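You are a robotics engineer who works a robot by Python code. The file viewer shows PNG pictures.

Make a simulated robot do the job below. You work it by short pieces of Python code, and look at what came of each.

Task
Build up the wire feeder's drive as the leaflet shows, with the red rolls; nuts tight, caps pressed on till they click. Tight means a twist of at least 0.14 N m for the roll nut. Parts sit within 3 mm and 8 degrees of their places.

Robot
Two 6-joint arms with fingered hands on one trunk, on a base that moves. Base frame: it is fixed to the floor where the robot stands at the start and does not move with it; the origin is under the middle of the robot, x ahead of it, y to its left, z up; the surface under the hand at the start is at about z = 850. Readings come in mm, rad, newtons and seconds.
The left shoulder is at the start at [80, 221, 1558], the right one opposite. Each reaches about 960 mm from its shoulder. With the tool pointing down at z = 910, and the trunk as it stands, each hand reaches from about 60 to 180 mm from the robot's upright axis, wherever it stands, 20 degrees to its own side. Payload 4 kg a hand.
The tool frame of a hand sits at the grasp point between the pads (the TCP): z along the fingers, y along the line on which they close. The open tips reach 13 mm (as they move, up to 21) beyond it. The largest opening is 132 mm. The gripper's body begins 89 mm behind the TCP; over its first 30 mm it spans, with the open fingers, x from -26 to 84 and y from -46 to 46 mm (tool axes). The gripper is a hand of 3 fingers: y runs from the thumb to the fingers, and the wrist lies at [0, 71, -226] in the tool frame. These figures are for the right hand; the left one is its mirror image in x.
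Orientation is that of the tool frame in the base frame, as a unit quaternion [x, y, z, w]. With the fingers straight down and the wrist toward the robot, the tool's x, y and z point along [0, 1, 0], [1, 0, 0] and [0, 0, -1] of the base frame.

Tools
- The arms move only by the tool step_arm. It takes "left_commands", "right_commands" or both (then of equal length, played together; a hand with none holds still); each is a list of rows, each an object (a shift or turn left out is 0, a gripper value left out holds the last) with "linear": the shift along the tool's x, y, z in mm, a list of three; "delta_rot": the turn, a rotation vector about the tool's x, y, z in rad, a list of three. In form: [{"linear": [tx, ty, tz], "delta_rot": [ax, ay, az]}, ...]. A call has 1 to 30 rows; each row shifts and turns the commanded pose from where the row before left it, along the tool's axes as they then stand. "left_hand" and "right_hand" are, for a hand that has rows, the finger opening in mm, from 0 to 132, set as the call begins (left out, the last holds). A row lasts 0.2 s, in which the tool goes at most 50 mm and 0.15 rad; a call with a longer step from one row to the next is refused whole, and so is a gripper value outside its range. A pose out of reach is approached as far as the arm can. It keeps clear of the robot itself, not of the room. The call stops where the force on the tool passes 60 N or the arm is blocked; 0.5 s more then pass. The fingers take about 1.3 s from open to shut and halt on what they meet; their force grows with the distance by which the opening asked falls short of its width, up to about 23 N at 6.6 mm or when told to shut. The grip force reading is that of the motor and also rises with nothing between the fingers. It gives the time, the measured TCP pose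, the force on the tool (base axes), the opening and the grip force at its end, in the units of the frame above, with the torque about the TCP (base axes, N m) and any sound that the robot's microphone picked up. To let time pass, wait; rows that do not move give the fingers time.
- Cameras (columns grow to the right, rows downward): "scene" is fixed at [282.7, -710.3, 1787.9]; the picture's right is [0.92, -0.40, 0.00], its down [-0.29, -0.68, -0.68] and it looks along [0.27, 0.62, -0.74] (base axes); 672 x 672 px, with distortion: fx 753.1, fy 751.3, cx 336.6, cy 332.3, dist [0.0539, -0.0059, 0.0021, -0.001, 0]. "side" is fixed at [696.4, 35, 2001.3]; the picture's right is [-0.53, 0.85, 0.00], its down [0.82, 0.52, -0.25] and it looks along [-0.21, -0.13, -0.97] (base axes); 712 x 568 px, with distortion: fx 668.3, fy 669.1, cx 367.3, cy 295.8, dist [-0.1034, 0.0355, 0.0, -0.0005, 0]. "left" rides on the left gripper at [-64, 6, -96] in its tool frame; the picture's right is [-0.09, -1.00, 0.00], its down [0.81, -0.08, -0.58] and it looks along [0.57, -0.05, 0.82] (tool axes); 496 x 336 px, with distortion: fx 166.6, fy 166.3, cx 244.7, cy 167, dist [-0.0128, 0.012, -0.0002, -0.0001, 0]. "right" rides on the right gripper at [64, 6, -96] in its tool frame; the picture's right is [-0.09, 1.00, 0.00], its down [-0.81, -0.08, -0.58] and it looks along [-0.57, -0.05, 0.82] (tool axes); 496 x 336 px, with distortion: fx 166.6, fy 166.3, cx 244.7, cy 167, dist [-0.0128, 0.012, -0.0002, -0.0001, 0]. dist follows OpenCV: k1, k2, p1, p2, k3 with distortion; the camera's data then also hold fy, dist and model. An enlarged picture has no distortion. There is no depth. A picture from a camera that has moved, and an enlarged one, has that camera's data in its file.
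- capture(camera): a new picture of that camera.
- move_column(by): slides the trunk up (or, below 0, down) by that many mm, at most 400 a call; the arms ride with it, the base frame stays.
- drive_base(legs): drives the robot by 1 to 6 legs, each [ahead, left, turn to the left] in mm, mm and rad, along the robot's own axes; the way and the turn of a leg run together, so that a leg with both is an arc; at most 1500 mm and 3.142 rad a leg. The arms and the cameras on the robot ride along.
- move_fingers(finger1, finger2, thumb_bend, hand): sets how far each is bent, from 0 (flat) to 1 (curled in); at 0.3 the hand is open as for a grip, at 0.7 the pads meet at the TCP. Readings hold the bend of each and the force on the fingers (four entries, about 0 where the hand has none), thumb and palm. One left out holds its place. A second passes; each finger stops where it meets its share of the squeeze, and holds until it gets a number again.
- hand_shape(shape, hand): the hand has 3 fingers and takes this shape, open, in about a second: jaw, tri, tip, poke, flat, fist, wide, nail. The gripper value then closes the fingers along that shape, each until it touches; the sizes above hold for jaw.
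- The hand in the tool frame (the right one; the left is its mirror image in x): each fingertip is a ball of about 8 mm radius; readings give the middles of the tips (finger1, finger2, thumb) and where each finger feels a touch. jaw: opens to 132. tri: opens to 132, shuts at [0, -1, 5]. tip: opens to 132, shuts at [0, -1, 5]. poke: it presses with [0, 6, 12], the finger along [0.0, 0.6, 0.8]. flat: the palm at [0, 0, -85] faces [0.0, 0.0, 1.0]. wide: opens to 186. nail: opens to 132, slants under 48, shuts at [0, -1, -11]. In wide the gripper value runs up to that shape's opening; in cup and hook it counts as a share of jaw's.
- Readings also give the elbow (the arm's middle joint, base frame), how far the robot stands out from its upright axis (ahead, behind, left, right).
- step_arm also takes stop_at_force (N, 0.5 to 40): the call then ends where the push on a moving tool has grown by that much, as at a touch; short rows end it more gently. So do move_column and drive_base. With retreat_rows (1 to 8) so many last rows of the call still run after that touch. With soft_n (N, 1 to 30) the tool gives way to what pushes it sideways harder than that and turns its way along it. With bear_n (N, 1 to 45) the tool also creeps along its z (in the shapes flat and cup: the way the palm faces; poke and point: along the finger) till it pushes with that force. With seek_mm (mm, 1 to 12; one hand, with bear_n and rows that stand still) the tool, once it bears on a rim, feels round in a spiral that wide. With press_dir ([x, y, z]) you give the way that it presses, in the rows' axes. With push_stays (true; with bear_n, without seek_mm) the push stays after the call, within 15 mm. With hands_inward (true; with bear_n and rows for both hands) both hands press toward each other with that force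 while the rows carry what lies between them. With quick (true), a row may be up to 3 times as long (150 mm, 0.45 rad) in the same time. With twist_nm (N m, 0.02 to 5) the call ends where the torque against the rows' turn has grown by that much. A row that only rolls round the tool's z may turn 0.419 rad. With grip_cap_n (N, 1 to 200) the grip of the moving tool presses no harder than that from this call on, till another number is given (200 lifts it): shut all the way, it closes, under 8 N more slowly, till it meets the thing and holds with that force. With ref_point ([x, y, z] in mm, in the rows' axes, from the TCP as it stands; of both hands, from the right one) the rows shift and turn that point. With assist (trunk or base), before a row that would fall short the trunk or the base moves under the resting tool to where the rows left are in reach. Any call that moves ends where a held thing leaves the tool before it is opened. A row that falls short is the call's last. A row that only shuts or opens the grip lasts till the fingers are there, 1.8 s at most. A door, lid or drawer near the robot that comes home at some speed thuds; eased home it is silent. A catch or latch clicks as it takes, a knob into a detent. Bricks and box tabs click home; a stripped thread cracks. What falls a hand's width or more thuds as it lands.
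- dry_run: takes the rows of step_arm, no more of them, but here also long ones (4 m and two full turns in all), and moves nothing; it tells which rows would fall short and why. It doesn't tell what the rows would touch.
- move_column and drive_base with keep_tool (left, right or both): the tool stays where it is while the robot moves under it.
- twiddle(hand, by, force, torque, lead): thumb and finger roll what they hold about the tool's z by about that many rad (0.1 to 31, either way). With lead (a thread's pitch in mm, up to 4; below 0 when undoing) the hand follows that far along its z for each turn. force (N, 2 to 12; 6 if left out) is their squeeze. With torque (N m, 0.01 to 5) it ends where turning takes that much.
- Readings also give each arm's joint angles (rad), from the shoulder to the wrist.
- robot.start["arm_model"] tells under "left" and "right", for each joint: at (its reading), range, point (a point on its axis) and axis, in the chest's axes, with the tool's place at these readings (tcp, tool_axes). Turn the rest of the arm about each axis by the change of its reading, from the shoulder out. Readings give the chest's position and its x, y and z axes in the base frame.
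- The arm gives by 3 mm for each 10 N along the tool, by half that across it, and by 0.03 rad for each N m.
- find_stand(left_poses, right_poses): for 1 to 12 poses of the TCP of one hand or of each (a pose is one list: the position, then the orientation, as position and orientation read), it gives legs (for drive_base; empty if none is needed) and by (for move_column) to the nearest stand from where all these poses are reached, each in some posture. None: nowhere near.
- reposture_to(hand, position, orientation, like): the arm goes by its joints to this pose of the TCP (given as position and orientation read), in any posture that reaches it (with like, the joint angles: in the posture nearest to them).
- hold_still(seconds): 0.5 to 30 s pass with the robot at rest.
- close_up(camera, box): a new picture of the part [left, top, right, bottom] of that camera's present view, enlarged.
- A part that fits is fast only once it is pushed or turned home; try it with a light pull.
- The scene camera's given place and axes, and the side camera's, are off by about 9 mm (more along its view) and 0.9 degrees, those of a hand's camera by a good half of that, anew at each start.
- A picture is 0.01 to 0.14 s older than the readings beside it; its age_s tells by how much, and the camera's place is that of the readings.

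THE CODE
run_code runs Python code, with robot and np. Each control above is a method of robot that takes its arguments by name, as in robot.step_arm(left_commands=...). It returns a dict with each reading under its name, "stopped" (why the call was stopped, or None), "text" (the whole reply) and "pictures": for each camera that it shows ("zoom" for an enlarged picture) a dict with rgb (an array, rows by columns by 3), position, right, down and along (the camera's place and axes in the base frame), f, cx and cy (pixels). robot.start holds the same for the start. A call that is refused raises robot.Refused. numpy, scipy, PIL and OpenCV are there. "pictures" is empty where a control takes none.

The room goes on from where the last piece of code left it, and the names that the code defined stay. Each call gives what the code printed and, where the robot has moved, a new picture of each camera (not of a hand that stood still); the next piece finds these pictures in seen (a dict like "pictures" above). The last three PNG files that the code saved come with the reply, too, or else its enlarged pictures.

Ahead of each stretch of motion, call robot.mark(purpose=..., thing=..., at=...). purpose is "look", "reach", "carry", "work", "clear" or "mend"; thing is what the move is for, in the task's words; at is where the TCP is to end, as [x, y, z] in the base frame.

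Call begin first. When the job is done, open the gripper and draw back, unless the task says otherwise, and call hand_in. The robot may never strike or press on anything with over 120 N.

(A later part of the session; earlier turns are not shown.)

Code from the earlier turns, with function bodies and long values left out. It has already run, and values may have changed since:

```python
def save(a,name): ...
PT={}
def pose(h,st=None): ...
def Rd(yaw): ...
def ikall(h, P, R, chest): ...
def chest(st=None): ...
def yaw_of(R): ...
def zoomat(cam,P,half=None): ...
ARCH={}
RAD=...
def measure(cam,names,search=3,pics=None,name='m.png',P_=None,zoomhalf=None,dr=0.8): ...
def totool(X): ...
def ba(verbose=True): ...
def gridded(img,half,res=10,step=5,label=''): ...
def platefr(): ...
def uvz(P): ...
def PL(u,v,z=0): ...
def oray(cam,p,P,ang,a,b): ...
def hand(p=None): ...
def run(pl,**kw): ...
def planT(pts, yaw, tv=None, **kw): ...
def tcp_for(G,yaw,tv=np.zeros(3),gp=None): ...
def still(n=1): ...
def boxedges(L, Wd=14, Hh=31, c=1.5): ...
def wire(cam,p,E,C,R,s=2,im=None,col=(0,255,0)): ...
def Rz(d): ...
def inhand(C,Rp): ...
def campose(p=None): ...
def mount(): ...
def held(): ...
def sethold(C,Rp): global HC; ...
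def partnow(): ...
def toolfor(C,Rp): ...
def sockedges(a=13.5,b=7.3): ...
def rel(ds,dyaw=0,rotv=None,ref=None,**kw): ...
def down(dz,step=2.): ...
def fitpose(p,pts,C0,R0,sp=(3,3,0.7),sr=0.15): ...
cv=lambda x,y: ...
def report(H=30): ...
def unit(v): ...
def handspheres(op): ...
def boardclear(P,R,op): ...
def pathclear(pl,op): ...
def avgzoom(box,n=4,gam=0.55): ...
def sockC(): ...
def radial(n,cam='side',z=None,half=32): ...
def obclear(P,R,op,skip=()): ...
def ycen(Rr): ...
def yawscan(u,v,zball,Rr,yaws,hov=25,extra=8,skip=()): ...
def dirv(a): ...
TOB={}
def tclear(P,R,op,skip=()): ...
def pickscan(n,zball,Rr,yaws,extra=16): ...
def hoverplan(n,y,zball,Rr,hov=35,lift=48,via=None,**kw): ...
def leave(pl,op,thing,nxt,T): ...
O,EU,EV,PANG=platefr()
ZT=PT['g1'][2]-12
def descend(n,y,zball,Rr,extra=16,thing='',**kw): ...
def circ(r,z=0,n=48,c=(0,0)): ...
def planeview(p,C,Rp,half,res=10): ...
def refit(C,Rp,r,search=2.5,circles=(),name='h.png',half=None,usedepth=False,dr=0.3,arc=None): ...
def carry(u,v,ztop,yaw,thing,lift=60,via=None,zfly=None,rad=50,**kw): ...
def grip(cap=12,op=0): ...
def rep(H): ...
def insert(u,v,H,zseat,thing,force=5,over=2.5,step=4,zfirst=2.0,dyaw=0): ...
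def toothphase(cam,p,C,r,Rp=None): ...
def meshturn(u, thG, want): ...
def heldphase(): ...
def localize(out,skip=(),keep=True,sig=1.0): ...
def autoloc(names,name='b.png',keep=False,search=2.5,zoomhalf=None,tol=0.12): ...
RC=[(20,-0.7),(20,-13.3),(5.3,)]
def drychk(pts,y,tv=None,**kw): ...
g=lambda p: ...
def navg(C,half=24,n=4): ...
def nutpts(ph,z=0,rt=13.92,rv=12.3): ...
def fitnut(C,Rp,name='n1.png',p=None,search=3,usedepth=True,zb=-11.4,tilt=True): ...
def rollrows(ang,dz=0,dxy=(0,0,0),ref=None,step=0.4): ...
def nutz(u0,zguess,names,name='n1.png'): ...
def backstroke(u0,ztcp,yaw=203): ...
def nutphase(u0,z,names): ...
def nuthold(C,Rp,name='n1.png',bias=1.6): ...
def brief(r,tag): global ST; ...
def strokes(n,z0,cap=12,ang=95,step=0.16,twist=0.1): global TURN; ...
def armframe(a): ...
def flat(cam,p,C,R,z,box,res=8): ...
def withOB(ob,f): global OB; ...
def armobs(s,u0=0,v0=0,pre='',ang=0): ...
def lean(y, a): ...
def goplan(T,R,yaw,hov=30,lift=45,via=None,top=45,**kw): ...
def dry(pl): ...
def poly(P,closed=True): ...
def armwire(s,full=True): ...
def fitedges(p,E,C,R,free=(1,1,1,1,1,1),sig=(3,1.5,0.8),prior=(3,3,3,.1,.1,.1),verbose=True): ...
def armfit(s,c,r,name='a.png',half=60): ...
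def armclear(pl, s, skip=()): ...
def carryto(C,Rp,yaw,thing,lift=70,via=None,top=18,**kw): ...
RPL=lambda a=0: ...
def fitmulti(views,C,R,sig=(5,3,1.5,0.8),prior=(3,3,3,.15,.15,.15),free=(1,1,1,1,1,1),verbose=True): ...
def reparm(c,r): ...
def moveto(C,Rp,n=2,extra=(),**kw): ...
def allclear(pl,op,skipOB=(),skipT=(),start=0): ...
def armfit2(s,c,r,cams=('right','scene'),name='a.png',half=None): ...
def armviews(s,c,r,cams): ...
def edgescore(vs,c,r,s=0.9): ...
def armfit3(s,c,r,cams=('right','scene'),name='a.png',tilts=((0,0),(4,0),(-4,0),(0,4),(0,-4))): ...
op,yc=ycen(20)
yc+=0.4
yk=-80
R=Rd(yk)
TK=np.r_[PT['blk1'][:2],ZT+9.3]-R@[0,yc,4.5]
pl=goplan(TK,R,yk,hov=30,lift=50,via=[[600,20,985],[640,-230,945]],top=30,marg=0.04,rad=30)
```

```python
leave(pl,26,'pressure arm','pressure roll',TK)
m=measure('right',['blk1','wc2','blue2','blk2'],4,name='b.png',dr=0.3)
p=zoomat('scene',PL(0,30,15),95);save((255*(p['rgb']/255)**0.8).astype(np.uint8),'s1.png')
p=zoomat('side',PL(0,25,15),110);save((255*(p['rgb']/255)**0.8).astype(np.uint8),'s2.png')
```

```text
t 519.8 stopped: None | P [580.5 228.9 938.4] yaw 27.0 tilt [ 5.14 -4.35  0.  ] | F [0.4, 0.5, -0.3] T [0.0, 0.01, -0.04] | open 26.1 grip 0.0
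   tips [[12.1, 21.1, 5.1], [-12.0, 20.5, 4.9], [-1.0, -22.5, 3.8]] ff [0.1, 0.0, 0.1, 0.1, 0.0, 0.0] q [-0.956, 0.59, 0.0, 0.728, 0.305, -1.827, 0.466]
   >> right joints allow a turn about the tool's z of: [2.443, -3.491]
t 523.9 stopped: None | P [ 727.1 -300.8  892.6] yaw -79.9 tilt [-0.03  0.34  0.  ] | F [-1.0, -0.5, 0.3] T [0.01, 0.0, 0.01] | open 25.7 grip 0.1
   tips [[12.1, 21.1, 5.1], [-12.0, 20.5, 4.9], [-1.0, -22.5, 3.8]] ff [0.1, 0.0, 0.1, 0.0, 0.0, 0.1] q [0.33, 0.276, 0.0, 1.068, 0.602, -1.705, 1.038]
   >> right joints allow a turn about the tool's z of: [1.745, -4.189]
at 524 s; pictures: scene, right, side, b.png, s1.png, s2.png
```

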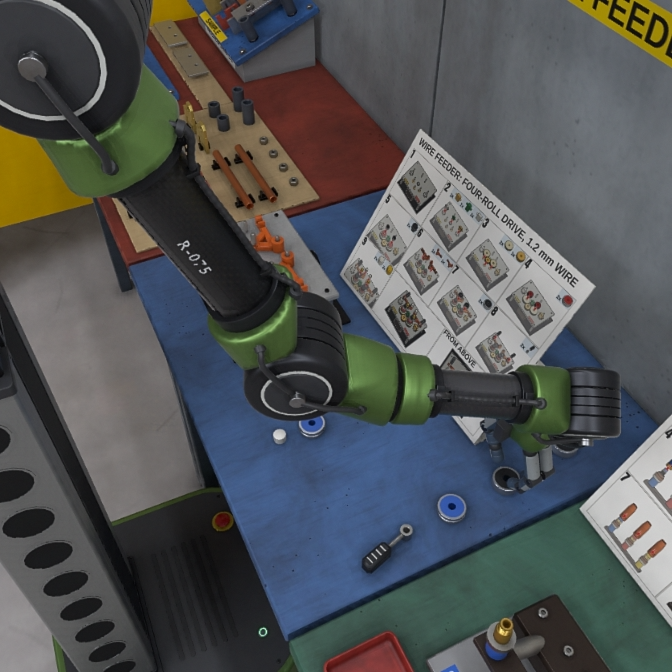

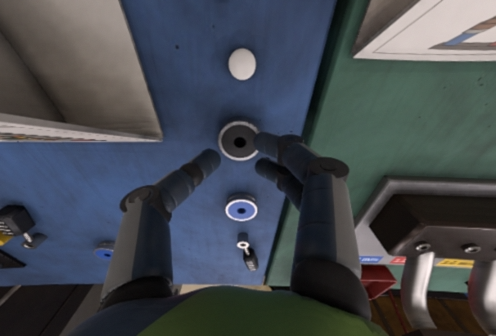

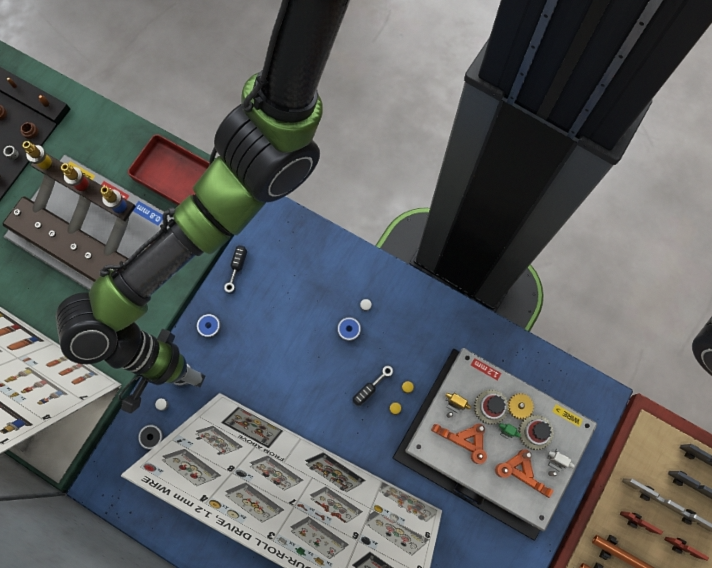

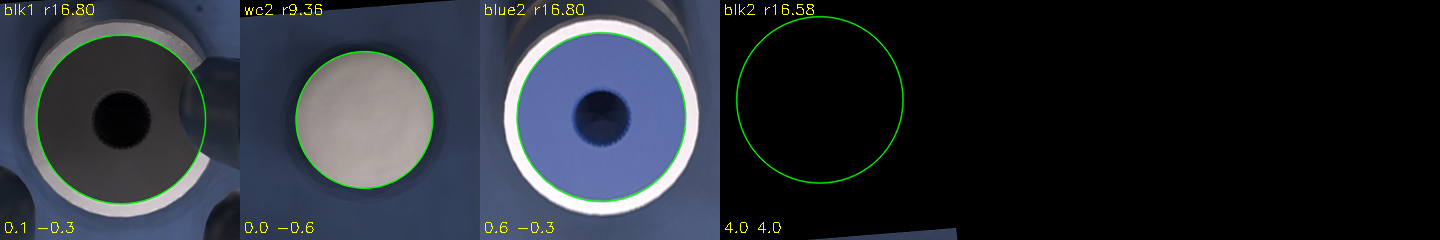

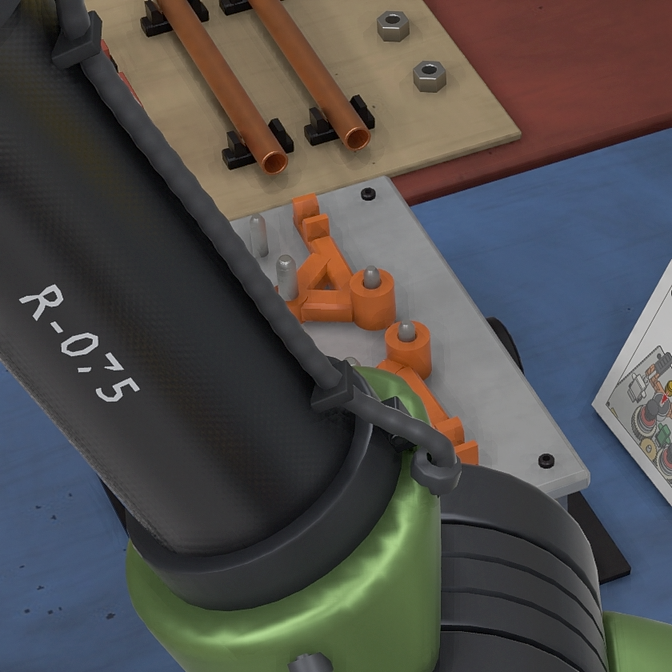

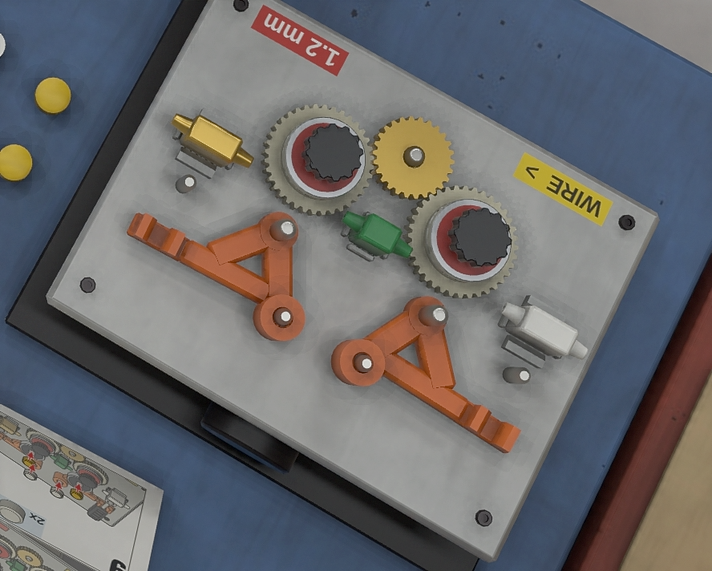

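```python
localize(m,skip=['blk2'],keep=False)
def armside(s,ang,cams=('side',),name=None,parts=None):
    c,r=PL(s*21.9,58.1,0),RPL(ang);vs=[]
    for cam in cams:
        p=zoomat(cam,c+r@[35*s,-15,15],56);E=armwire(s,False)
        vs.append((cam,p,np.concatenate([E[:48],E[-8:],E[-8:],E[-8:]]) if parts else np.concatenate([E[:48],E[72:],E[72:]])))
    c,r=fitmulti(vs,c,r,free=(1,1,0,0,0,1),sig=(3,1.5,0.8),verbose=False);az=reparm(c,r);print('   pin',uvz(c+r@[18*s,-38,35.9]),'fork back',uvz(c+r@[69.5*s,-2,19.5]))
    if name: save(np.hstack([wire(cam,p,armwire(s,False),c,r,1)[:568] for cam,p,E in vs]),name)
    return c,r,az
cR,rR,aR=armside(1,2.2,name='aR.png');cL,rL,aL=armside(-1,-2.4,name='aL.png')
robot.mark(purpose='reach',thing='pressure roll',at=list(TK))
run(planT([TK+[0,0,16],TK+[0,0,0.3]],yk,d1=12,v=14),right_hand=46,stop_at_force=2)
m=measure('right',['blk1','wc2','blue2'],3,name='b.png',dr=0.4);localize(m,keep=False);print(hand()[0]-TK)
```

```text
view [-0.43  0.08 -0.32 -0.47  0.27 -1.15] resid {'blk1': 1.1, 'wc2': 0.9, 'blue2': 0.4}
bore bottom [21.99 58.39  0.  ] top [21.99 58.39 21.4 ] angle 2.5 lean (u,v) [0. 0.]
   pin [41.59 21.2  35.9 ] fork back [91.51 59.37 19.5 ]
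bore bottom [-21.88  57.97   0.  ] top [-21.88  57.97  21.4 ] angle -2.5 lean (u,v) [0. 0.]
   pin [-41.5   20.78  35.9 ] fork back [-91.41  58.96  19.5 ]
plan right: 3 rows, L 28, tilt max 0 deg, worst margin (np.float64(0.35), 5, 0), ik err 0.0, q end [ 0.33  0.33  0.    0.89  0.6  -1.6   0.97]
t 525.5 stopped: None | P [ 730.  -300.3  865.6] yaw -79.9 tilt [ 0.13 -0.22  0.  ] | F [1.1, 0.5, 0.8] T [-0.02, -0.02, -0.03] | open 45.2 grip 0.0
   tips [[12.2, 31.3, 5.5], [-11.4, 31.1, 5.0], [0.5, -32.4, 4.5]] ff [0.0, 0.0, 0.1, 0.1, 0.0, 0.1] q [0.332, 0.316, 0.0, 0.92, 0.6, -1.613, 0.967]
   >> right joints allow a turn about the tool's z of: [1.745, -4.189]
view [-0.73  0.16  0.36 -0.49  0.45 -1.78] resid {'blk1': 1.3, 'wc2': 1.0, 'blue2': 0.3}
[ 0.04  0.22 -0.26]
at 525 s; pictures: scene, right, side, aR.png, aL.png, b.png
```

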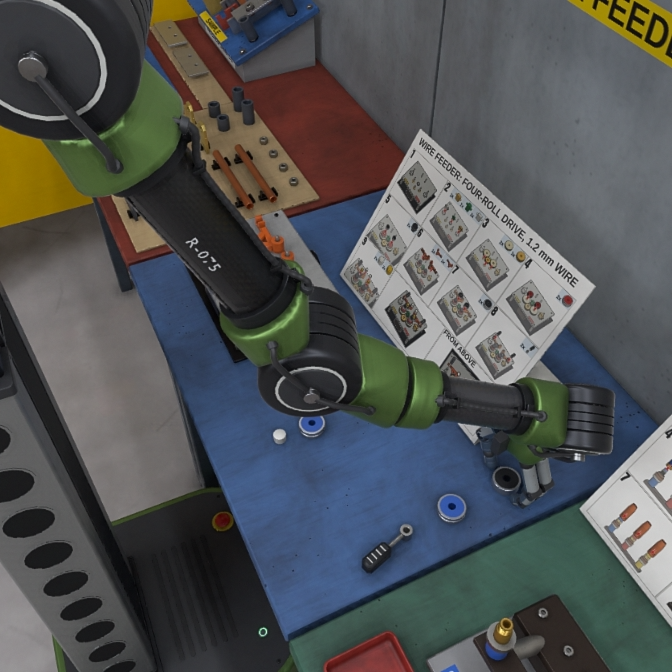

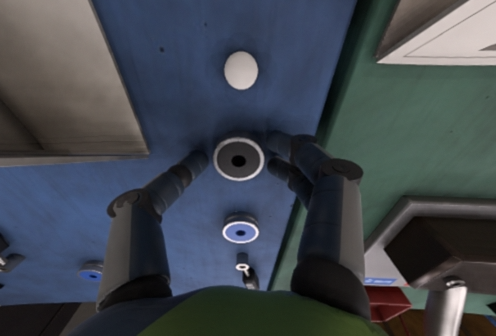

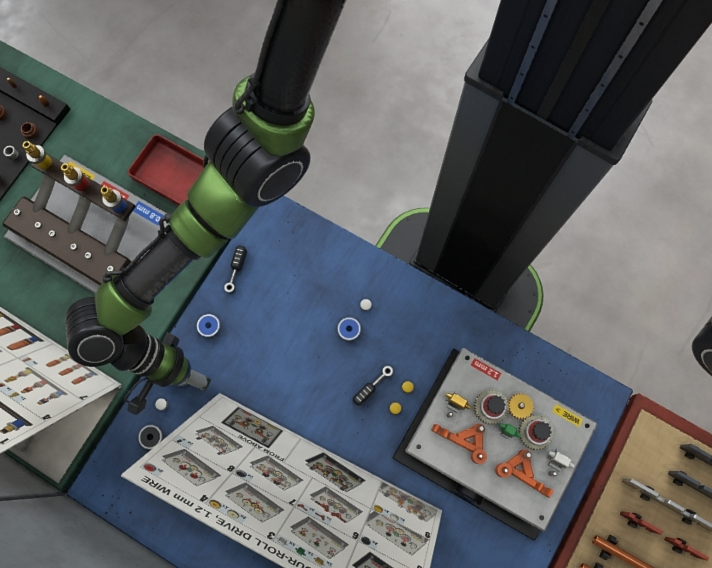

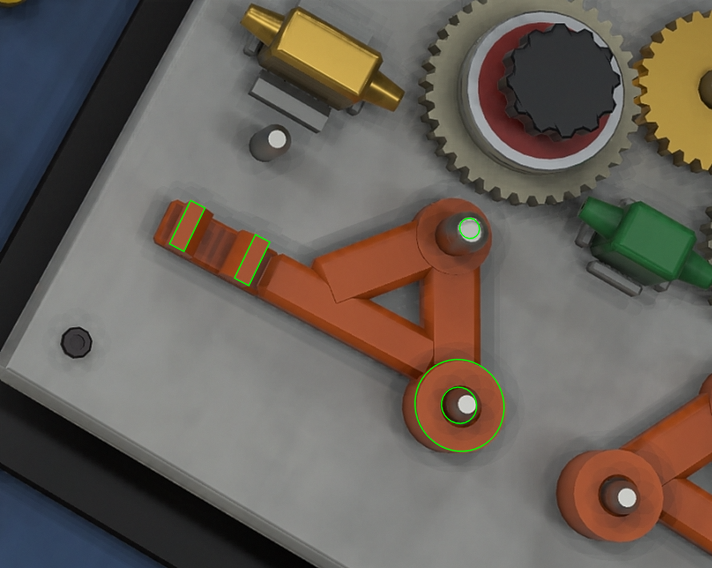

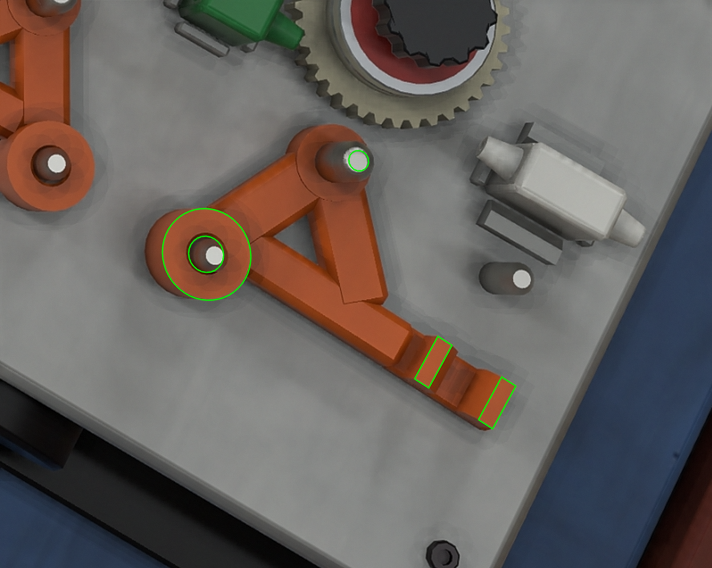

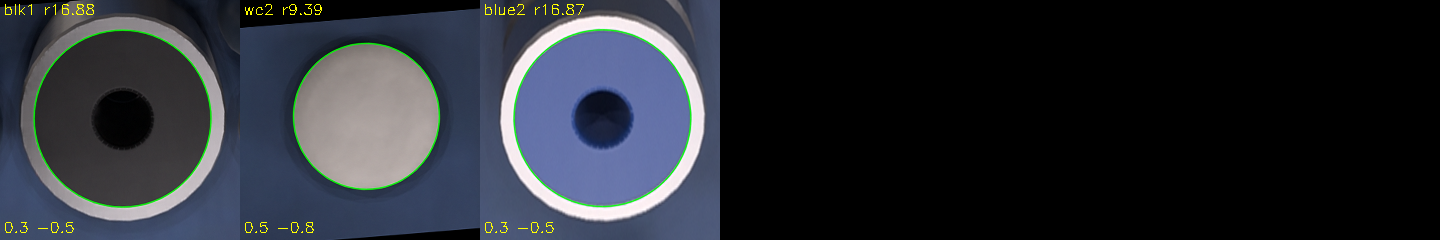

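```python
grip(12)
C=PT['blk1'].copy();Rp=np.eye(3)
C2=refit(C,Rp,16.88,circles=RC,usedepth=True,dr=0.5);sethold(C2,Rp);print(C2-C,held()[0]);TOB.pop('blk1',None)
PINL=uvz(cL+rL@[-18,-38,35.9]);PINR=uvz(cR+rR@[18,-38,35.9])
pl=carryto(PL(PINL[0],PINL[1],36+6+14),Rz(-72+79.9),-72,'pressure roll',lift=55,via=[[650,-240,950],[570,50,1000]],top=20,rad=50)
dry(pl);allclear(pl,33);print(pathclear(pl,33));print([tuple(int(a) for a in uvz(P)) for P in pl['Ps']])
```

```text
t 526.7 stopped: None | P [ 730.  -300.4  865.5] yaw -79.9 tilt [ 0.13 -0.22  0.  ] | F [0.4, 0.1, 0.0] T [0.0, -0.01, 0.0] | open 33.4 grip 12.3
   tips [[12.1, 25.5, 5.1], [-12.2, 25.4, 4.6], [1.0, -24.1, 4.7]] ff [5.3, 5.8, 0.1, 0.1, 11.0, 0.1] q [0.332, 0.316, 0.0, 0.92, 0.6, -1.611, 0.967]
   >> right_touch: [[7.4, 19.3, 5.0], [-9.9, 20.7, 5.0], [0.0, -17.2, 4.0]] | right joints allow a turn about the tool's z of: [1.745, -4.189]
held: shift 0.20 -1.87  r 16.97 (16.88)
[ 0.55 -1.86  0.54] [-0.19  2.53 -0.9 ]
plan right: 18 rows, L 666, tilt max 0 deg, worst margin (np.float64(0.16), 5, 3), ik err 0.0, q end [-0.98  0.28  0.    1.3   0.58 -1.17  2.12]
target [543.93 251.06 977.15] -71.95212038063158 [ 0.15 -0.03  0.  ]
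18 every row is in reach
clear: plate (14.9, 'gdC') 18 table (25.2, 'leaflet0') 0 [99, 99, 99, 99, 99, 99, 99, 99, 99]
(23.6, 57.9)
[(513, 187, -56), (513, 187, -37), (507, 179, -7), (483, 151, 12), (454, 123, 23), (417, 104, 33), (377, 93, 40), (337, 84, 47), (296, 74, 54), (255, 64, 61), (215, 55, 68), (174, 46, 74), (132, 39, 77), (90, 34, 76), (48, 30, 76), (6, 26, 75), (-27, 23, 73), (-44, 22, 65), (-44, 22, 55)]
at 527 s; pictures: scene, right, side, h.png
```

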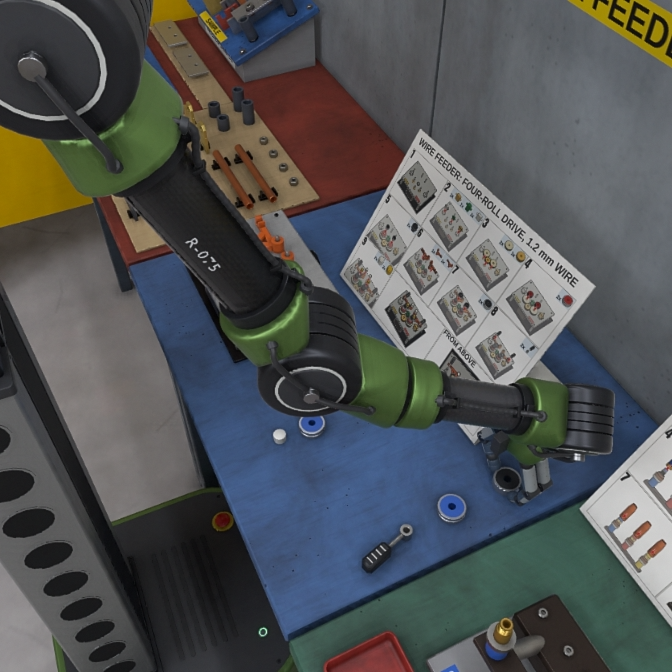

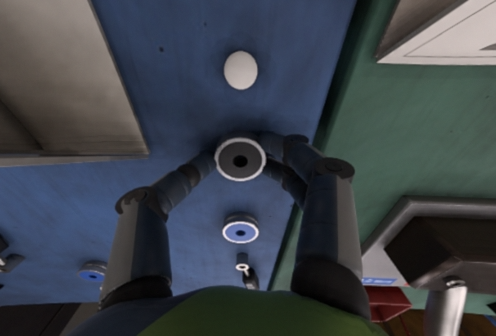

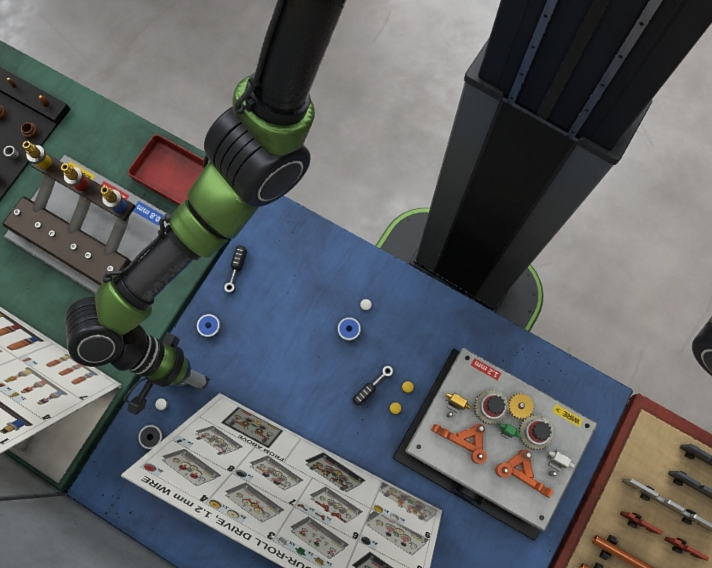

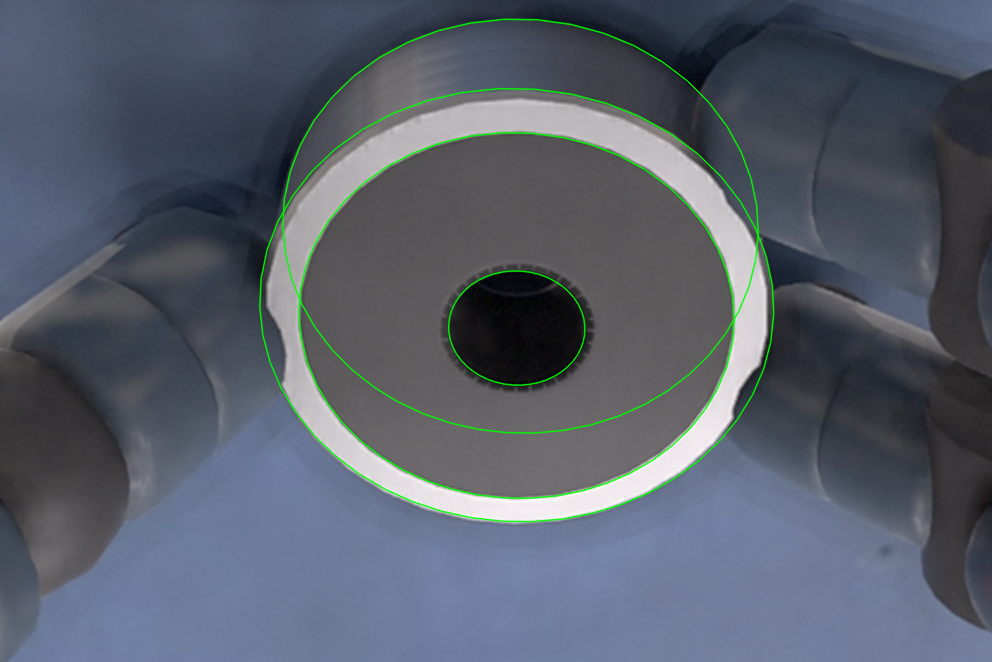

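```python
robot.mark(purpose='carry',thing='pressure roll',at=list(pl['T']))
run(pl)
autoloc(['pvL','pvR','tpL','shP'])
C,Rp=partnow();C2=refit(C,Rp,16.88,circles=RC,usedepth=True,dr=0.5);sethold(C2,Rp);rep(14);print(PINL)
```

```text
t 530.8 stopped: None | P [547.1 253.1 976. ] yaw -72.1 tilt [-0.1  -0.13 -0.  ] | F [0.6, -0.4, -0.5] T [-0.02, -0.03, 0.0] | open 33.2 grip 11.6
   tips [[12.1, 25.5, 5.1], [-12.2, 25.4, 4.6], [1.0, -24.1, 4.7]] ff [5.6, 5.9, 0.0, 0.1, 10.4, 0.0] q [-0.99, 0.288, 0.0, 1.297, 0.574, -1.169, 2.129]
   >> right_touch: [[7.5, 19.9, 5.3], [-9.4, 18.5, 5.3], [0.9, -18.3, 3.8]] | right joints allow a turn about the tool's z of: [0.698, -5.411]
skipped ['shP']
view [ 0.38 -0.32 -0.29  0.32  0.41 -0.01] resid {'pvL': 0.1, 'pvR': 0.2, 'tpL': 0.0}
held: shift 0.58 0.45  r 16.89 (16.88)
top [-43.98  23.66  55.13] bottom [-43.89  23.63  41.13]
[-41.5   20.78  35.9 ]
at 531 s; pictures: scene, right, side, b.png, h.png
```

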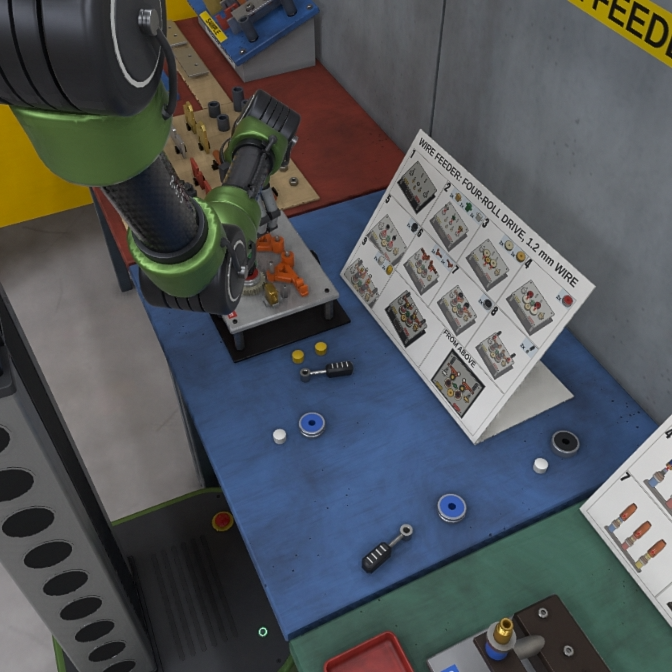

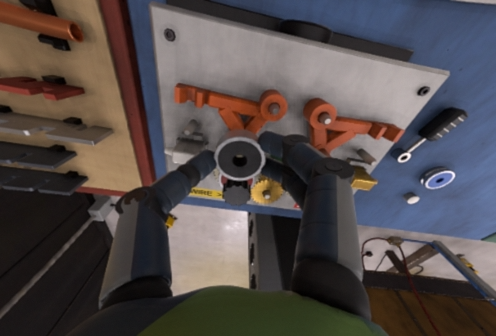

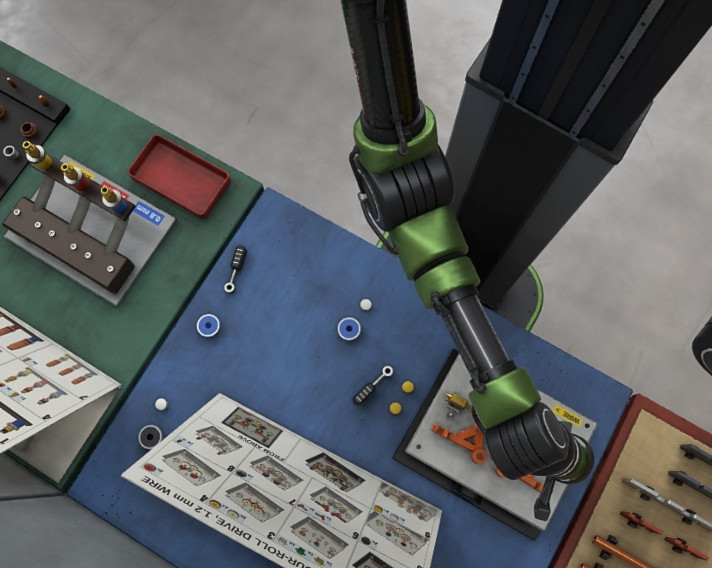

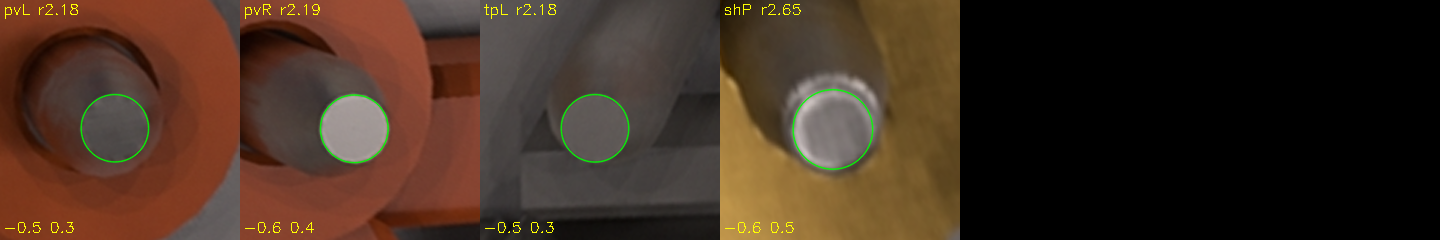

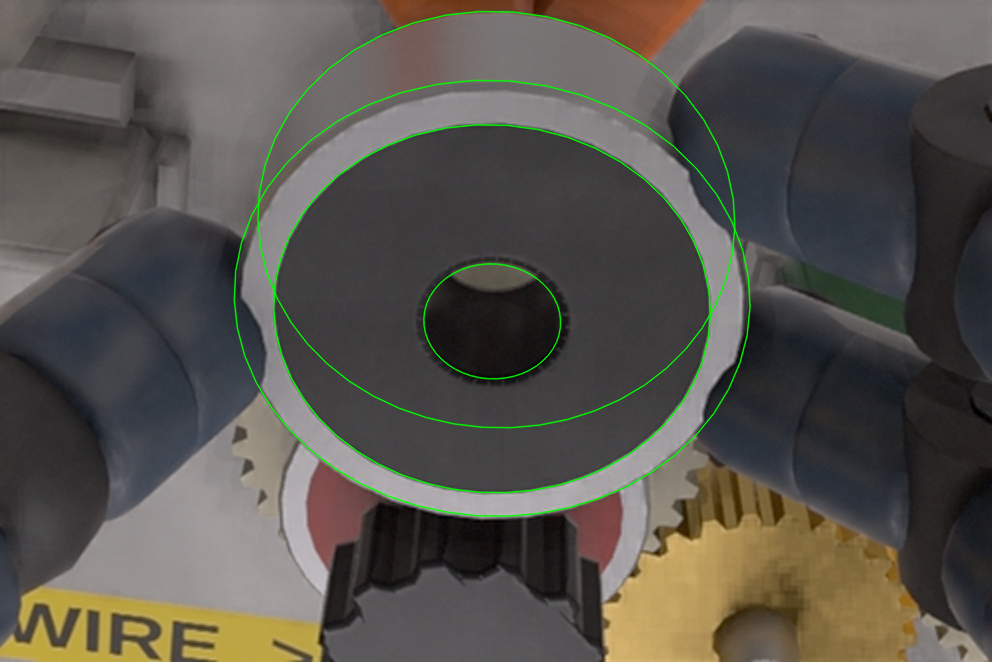

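```python
robot.mark(purpose='carry',thing='pressure roll',at=list(pose('right')[0]-[0,0,17]))
C,Rp=partnow();r0=Rp
moveto(PL(-41.7,21.2,38.5+14),Rp,n=1,extra=down(14,2.5),stop_at_force=2.5)
autoloc(['pvL','pvR','tpL'],name=None)
C,Rp=partnow();C2=refit(C,Rp,16.88,circles=RC,usedepth=True,dr=0.5);sethold(C2,Rp);rep(14)
H,RH=hand();print([obclear(H,RH,o,('L_pin',)) for o in (33,39)])
c,r,a=armside(-1,-2.5,cams=('right',),parts=True,name='aL.png')
```

```text
t 532.8 stopped: None | P [546.5 250.  959.6] yaw -72.1 tilt [ 0.02 -0.11  0.  ] | F [-0.7, 0.4, -0.5] T [0.0, -0.02, 0.02] | open 33.2 grip 11.9
   tips [[12.1, 25.5, 5.1], [-12.2, 25.4, 4.6], [1.0, -24.1, 4.7]] ff [5.4, 5.8, 0.0, 0.0, 10.7, 0.0] q [-0.986, 0.281, 0.0, 1.258, 0.586, -1.131, 2.1]
   >> right_touch: [[7.4, 19.6, 5.3], [-10.0, 19.1, 5.7], [1.4, -18.3, 4.1]] | right joints allow a turn about the tool's z of: [0.698, -5.411]
view [ 0.38  1.5  -0.42 -0.39  0.2   0.51] resid {'pvL': 0.2, 'pvR': 0.2, 'tpL': 0.2}
held: shift -0.04 0.10  r 16.88 (16.88)
top [-40.35  22.04  38.62] bottom [-40.27  22.02  24.62]
[(3.1, 'gdC'), (2.4, 'gdC')]
bore bottom [-21.81  58.4    0.  ] top [-21.81  58.4   21.4 ] angle -1.7 lean (u,v) [0. 0.]
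   pin [-40.96  20.97  35.9 ] fork back [-91.34  58.52  19.5 ]
at 533 s; pictures: scene, right, side, h.png, aL.png
```

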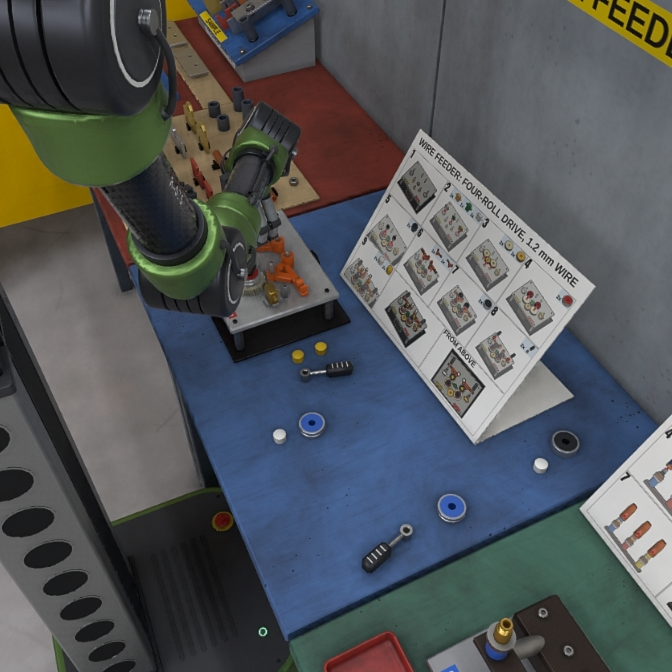

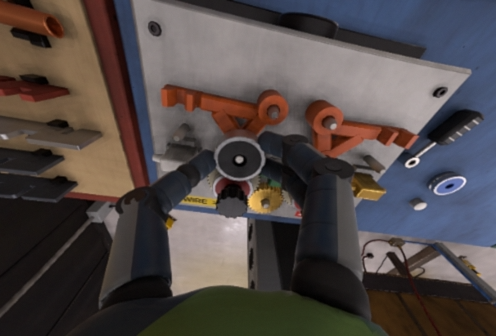

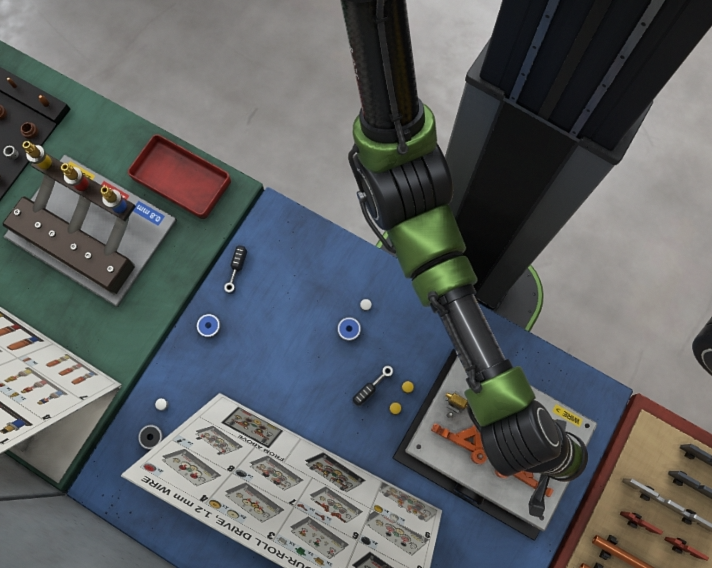

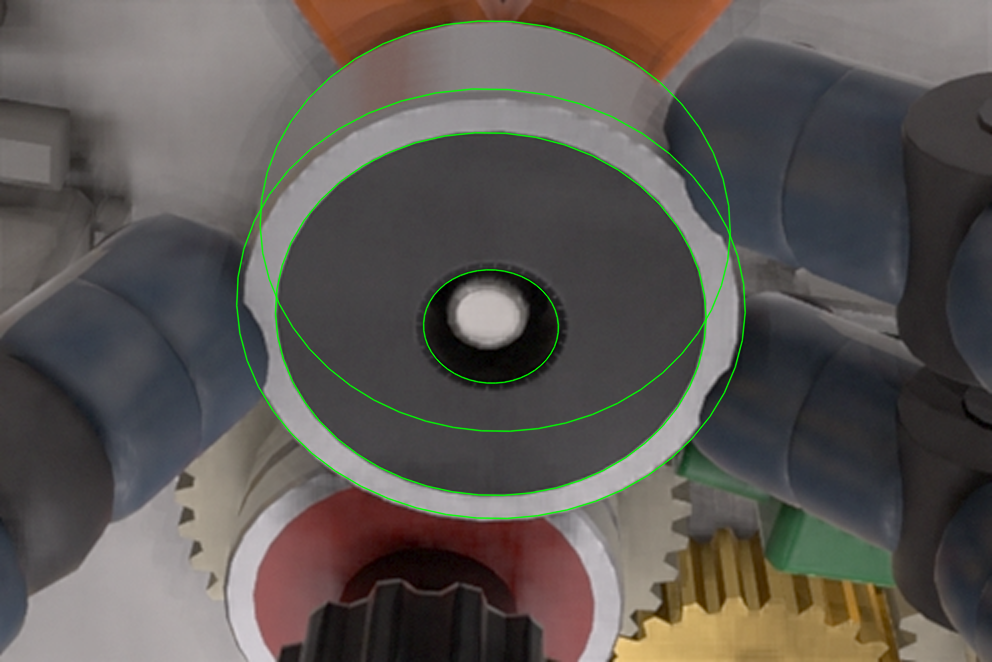

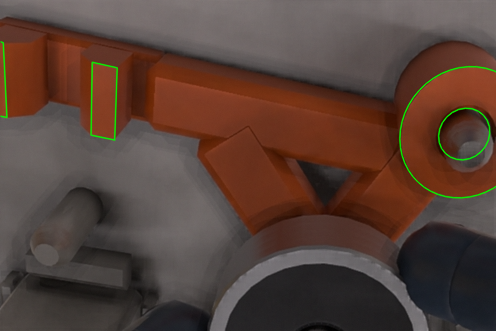

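```python
def leverframe(n,az): return np.r_[PT[n][:2],ZT],Rz(az)
print(PT['eye1'],PT['eye2'],RAD['eye1'])
C1,R1=leverframe('eye1',-12);C2_,R2_=leverframe('eye2',-162.5)
gam=lambda p:dict(p,rgb=(255*(p['rgb']/255)**0.55).astype(np.uint8))
box=(-12,84,-16,16);rows=[]
for C,R in ((C1,R1),(C2_,R2_)):
    ps=gam(zoomat('side',C+R@[35,0,10],56));pc=gam(zoomat('scene',C+R@[35,0,10],52))
    rows.append(np.hstack([flat('side',ps,C,R,16,box,9),flat('scene',pc,C,R,16,box,9)]))
    ARCH[('side','lev%d'%len(rows))]=ps;ARCH[('scene','lev%d'%len(rows))]=pc
rows.append(np.hstack([flat('right',gam(ARCH[('right','handle1')]),C1,R1,16,box,9),flat('right',gam(zoomat('right',C1+R1@[35,0,10],60)),C1,R1,16,box,9)]))
save(np.vstack(rows),'l1.png');save(np.hstack([ARCH[('scene','lev1')]['rgb'],ARCH[('scene','lev2')]['rgb']]),'l2.png')
```

```text
[536.14  -6.47 867.9 ] [ 559.24 -316.76  867.88] 8.5
at 533 s; pictures: l1.png, l2.png
```

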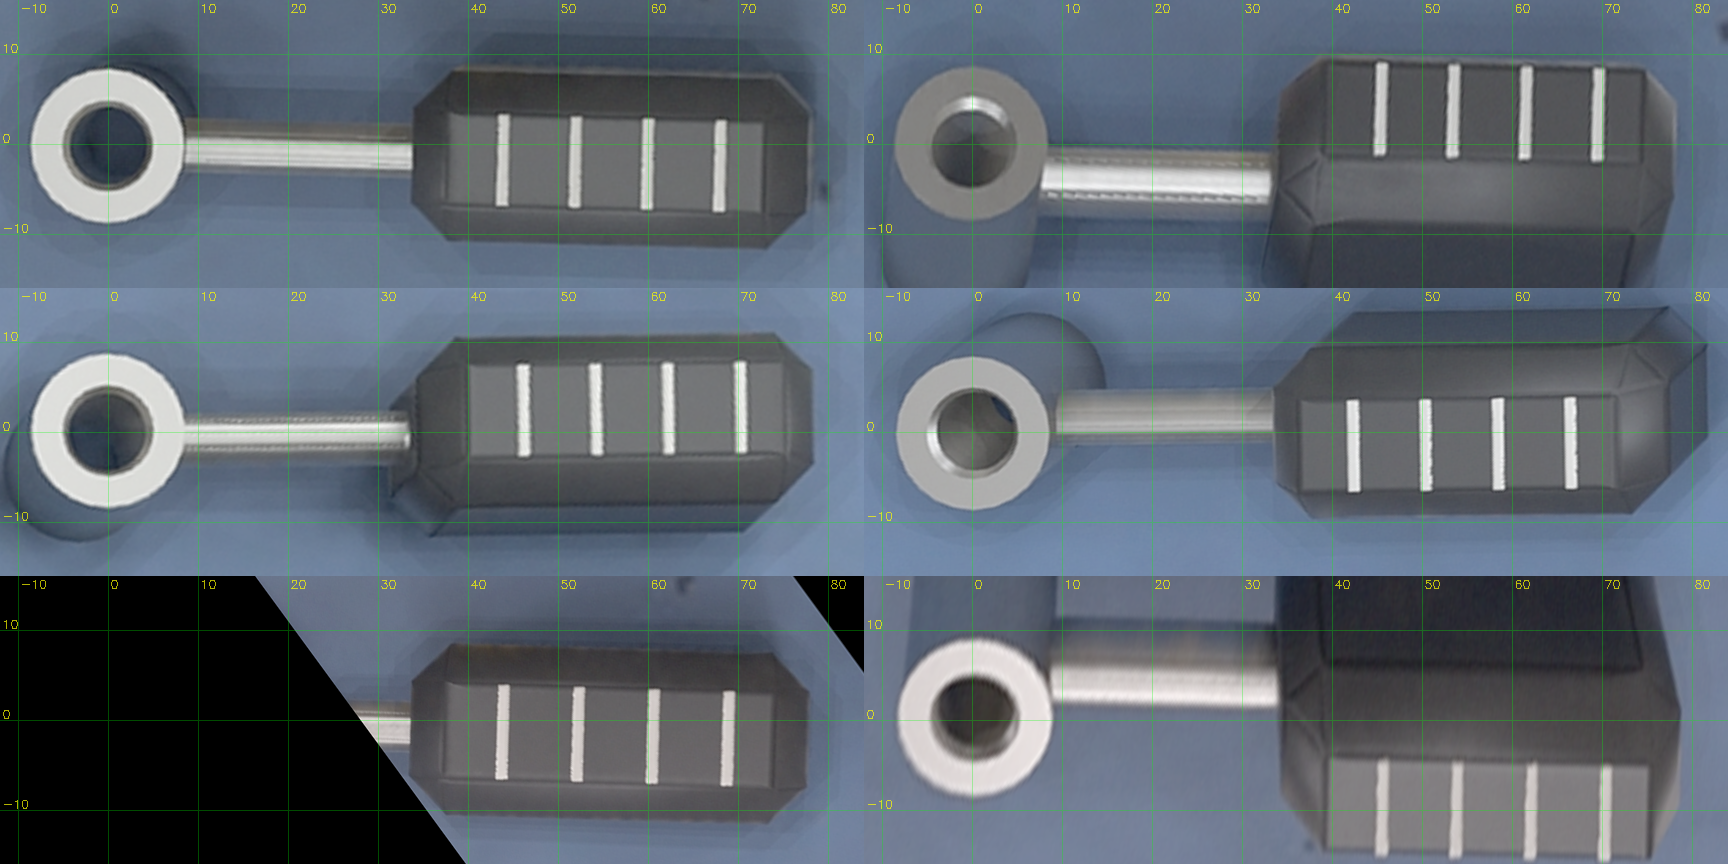

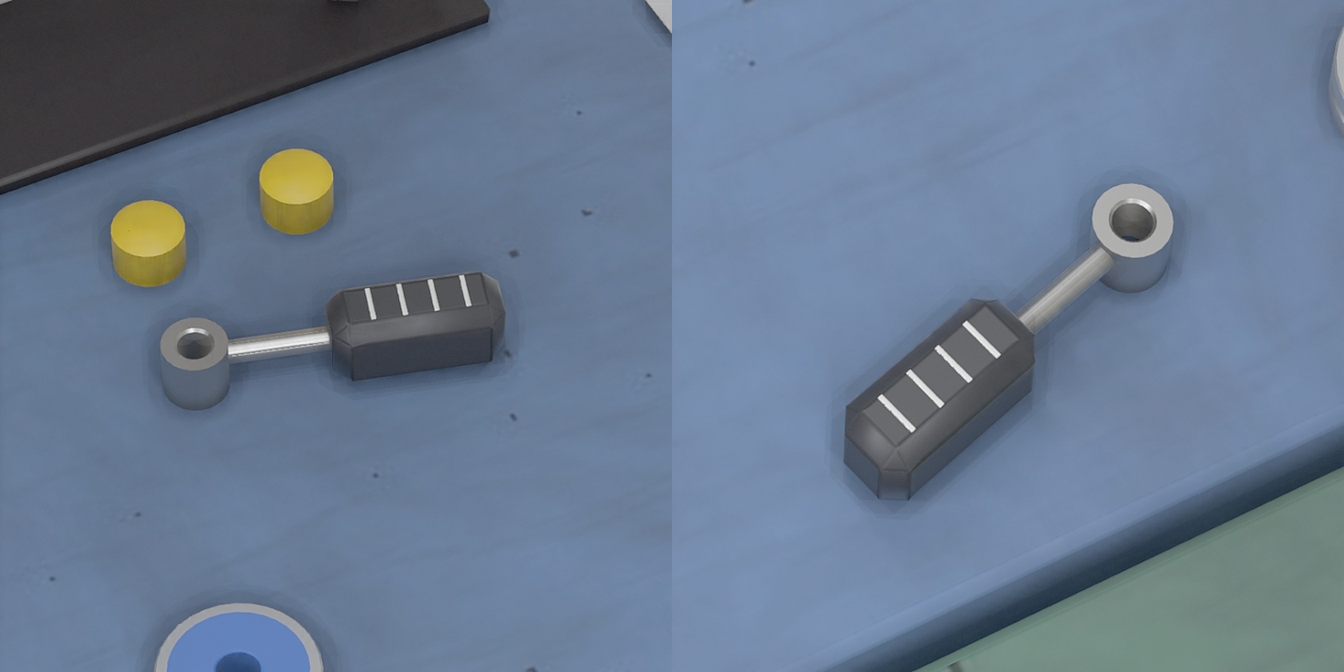

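```python
robot.mark(purpose='carry',thing='pressure roll',at=list(pose('right')[0]+1.1*EU-2*EV))
d=(1.2*EU-2.2*EV)
rel([d/4]*4,stop_at_force=2)
autoloc(['pvL','pvR','tpL'],name=None)
C,Rp=partnow();C2=refit(C,Rp,16.88,circles=RC,usedepth=True,dr=0.5);sethold(C2,Rp);rep(14)
H,RH=hand();print([obclear(H,RH,o,('L_pin',)) for o in (33,39)])
def armhand(s,ang,name='aL.png'):
    c,r=PL(s*21.9,58.1,0),RPL(ang);p=zoomat('right',c+r@[38*s,-10,15],72);E=armwire(s,False)
    c,r=fitmulti([('right',p,np.concatenate([E[:48],E[-8:],E[-8:],E[-8:]]))],c,r,free=(1,1,0,0,0,1),sig=(4,2.5,1.5,0.8),verbose=False);az=reparm(c,r)
    print('   pin',uvz(c+r@[18*s,-38,35.9]),'fork back',uvz(c+r@[69.5*s,-2,19.5]))
    if name: save(wire('right',p,armwire(s,False),c,r,2),name)
    return c,r,az
c,r,a=armhand(-1,-0.7)
```

```text
t 533.9 stopped: None | P [545.3 249.5 958.9] yaw -72.2 tilt [ 0.02 -0.11  0.  ] | F [0.3, -0.3, -1.0] T [-0.01, -0.01, -0.01] | open 33.2 grip 12.1
   tips [[12.1, 25.5, 5.1], [-12.2, 25.4, 4.6], [1.0, -24.1, 4.7]] ff [6.0, 5.8, 0.0, 0.0, 10.1, 0.0] q [-0.99, 0.276, 0.0, 1.265, 0.585, -1.131, 2.105]
   >> right_touch: [[8.0, 20.1, 5.0], [-9.7, 19.6, 5.1], [0.9, -18.4, 4.5]] | right joints allow a turn about the tool's z of: [0.698, -5.411]
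view [ 0.01 -0.   -0.16 -0.02 -0.1  -0.4 ] resid {'pvL': 0.2, 'pvR': 0.2, 'tpL': 0.2}
held: shift 0.05 -0.02  r 16.84 (16.88)
top [-39.89  19.9   38.38] bottom [-39.8   19.88  24.38]
[(1.3, 'gdC'), (0.4, 'gdC')]
bore bottom [-22.07  57.67   0.  ] top [-22.07  57.67  21.4 ] angle -0.3 lean (u,v) [0. 0.]
   pin [-40.29  19.77  35.9 ] fork back [-91.58  56.07  19.5 ]
at 534 s; pictures: scene, side, h.png, aL.png
```

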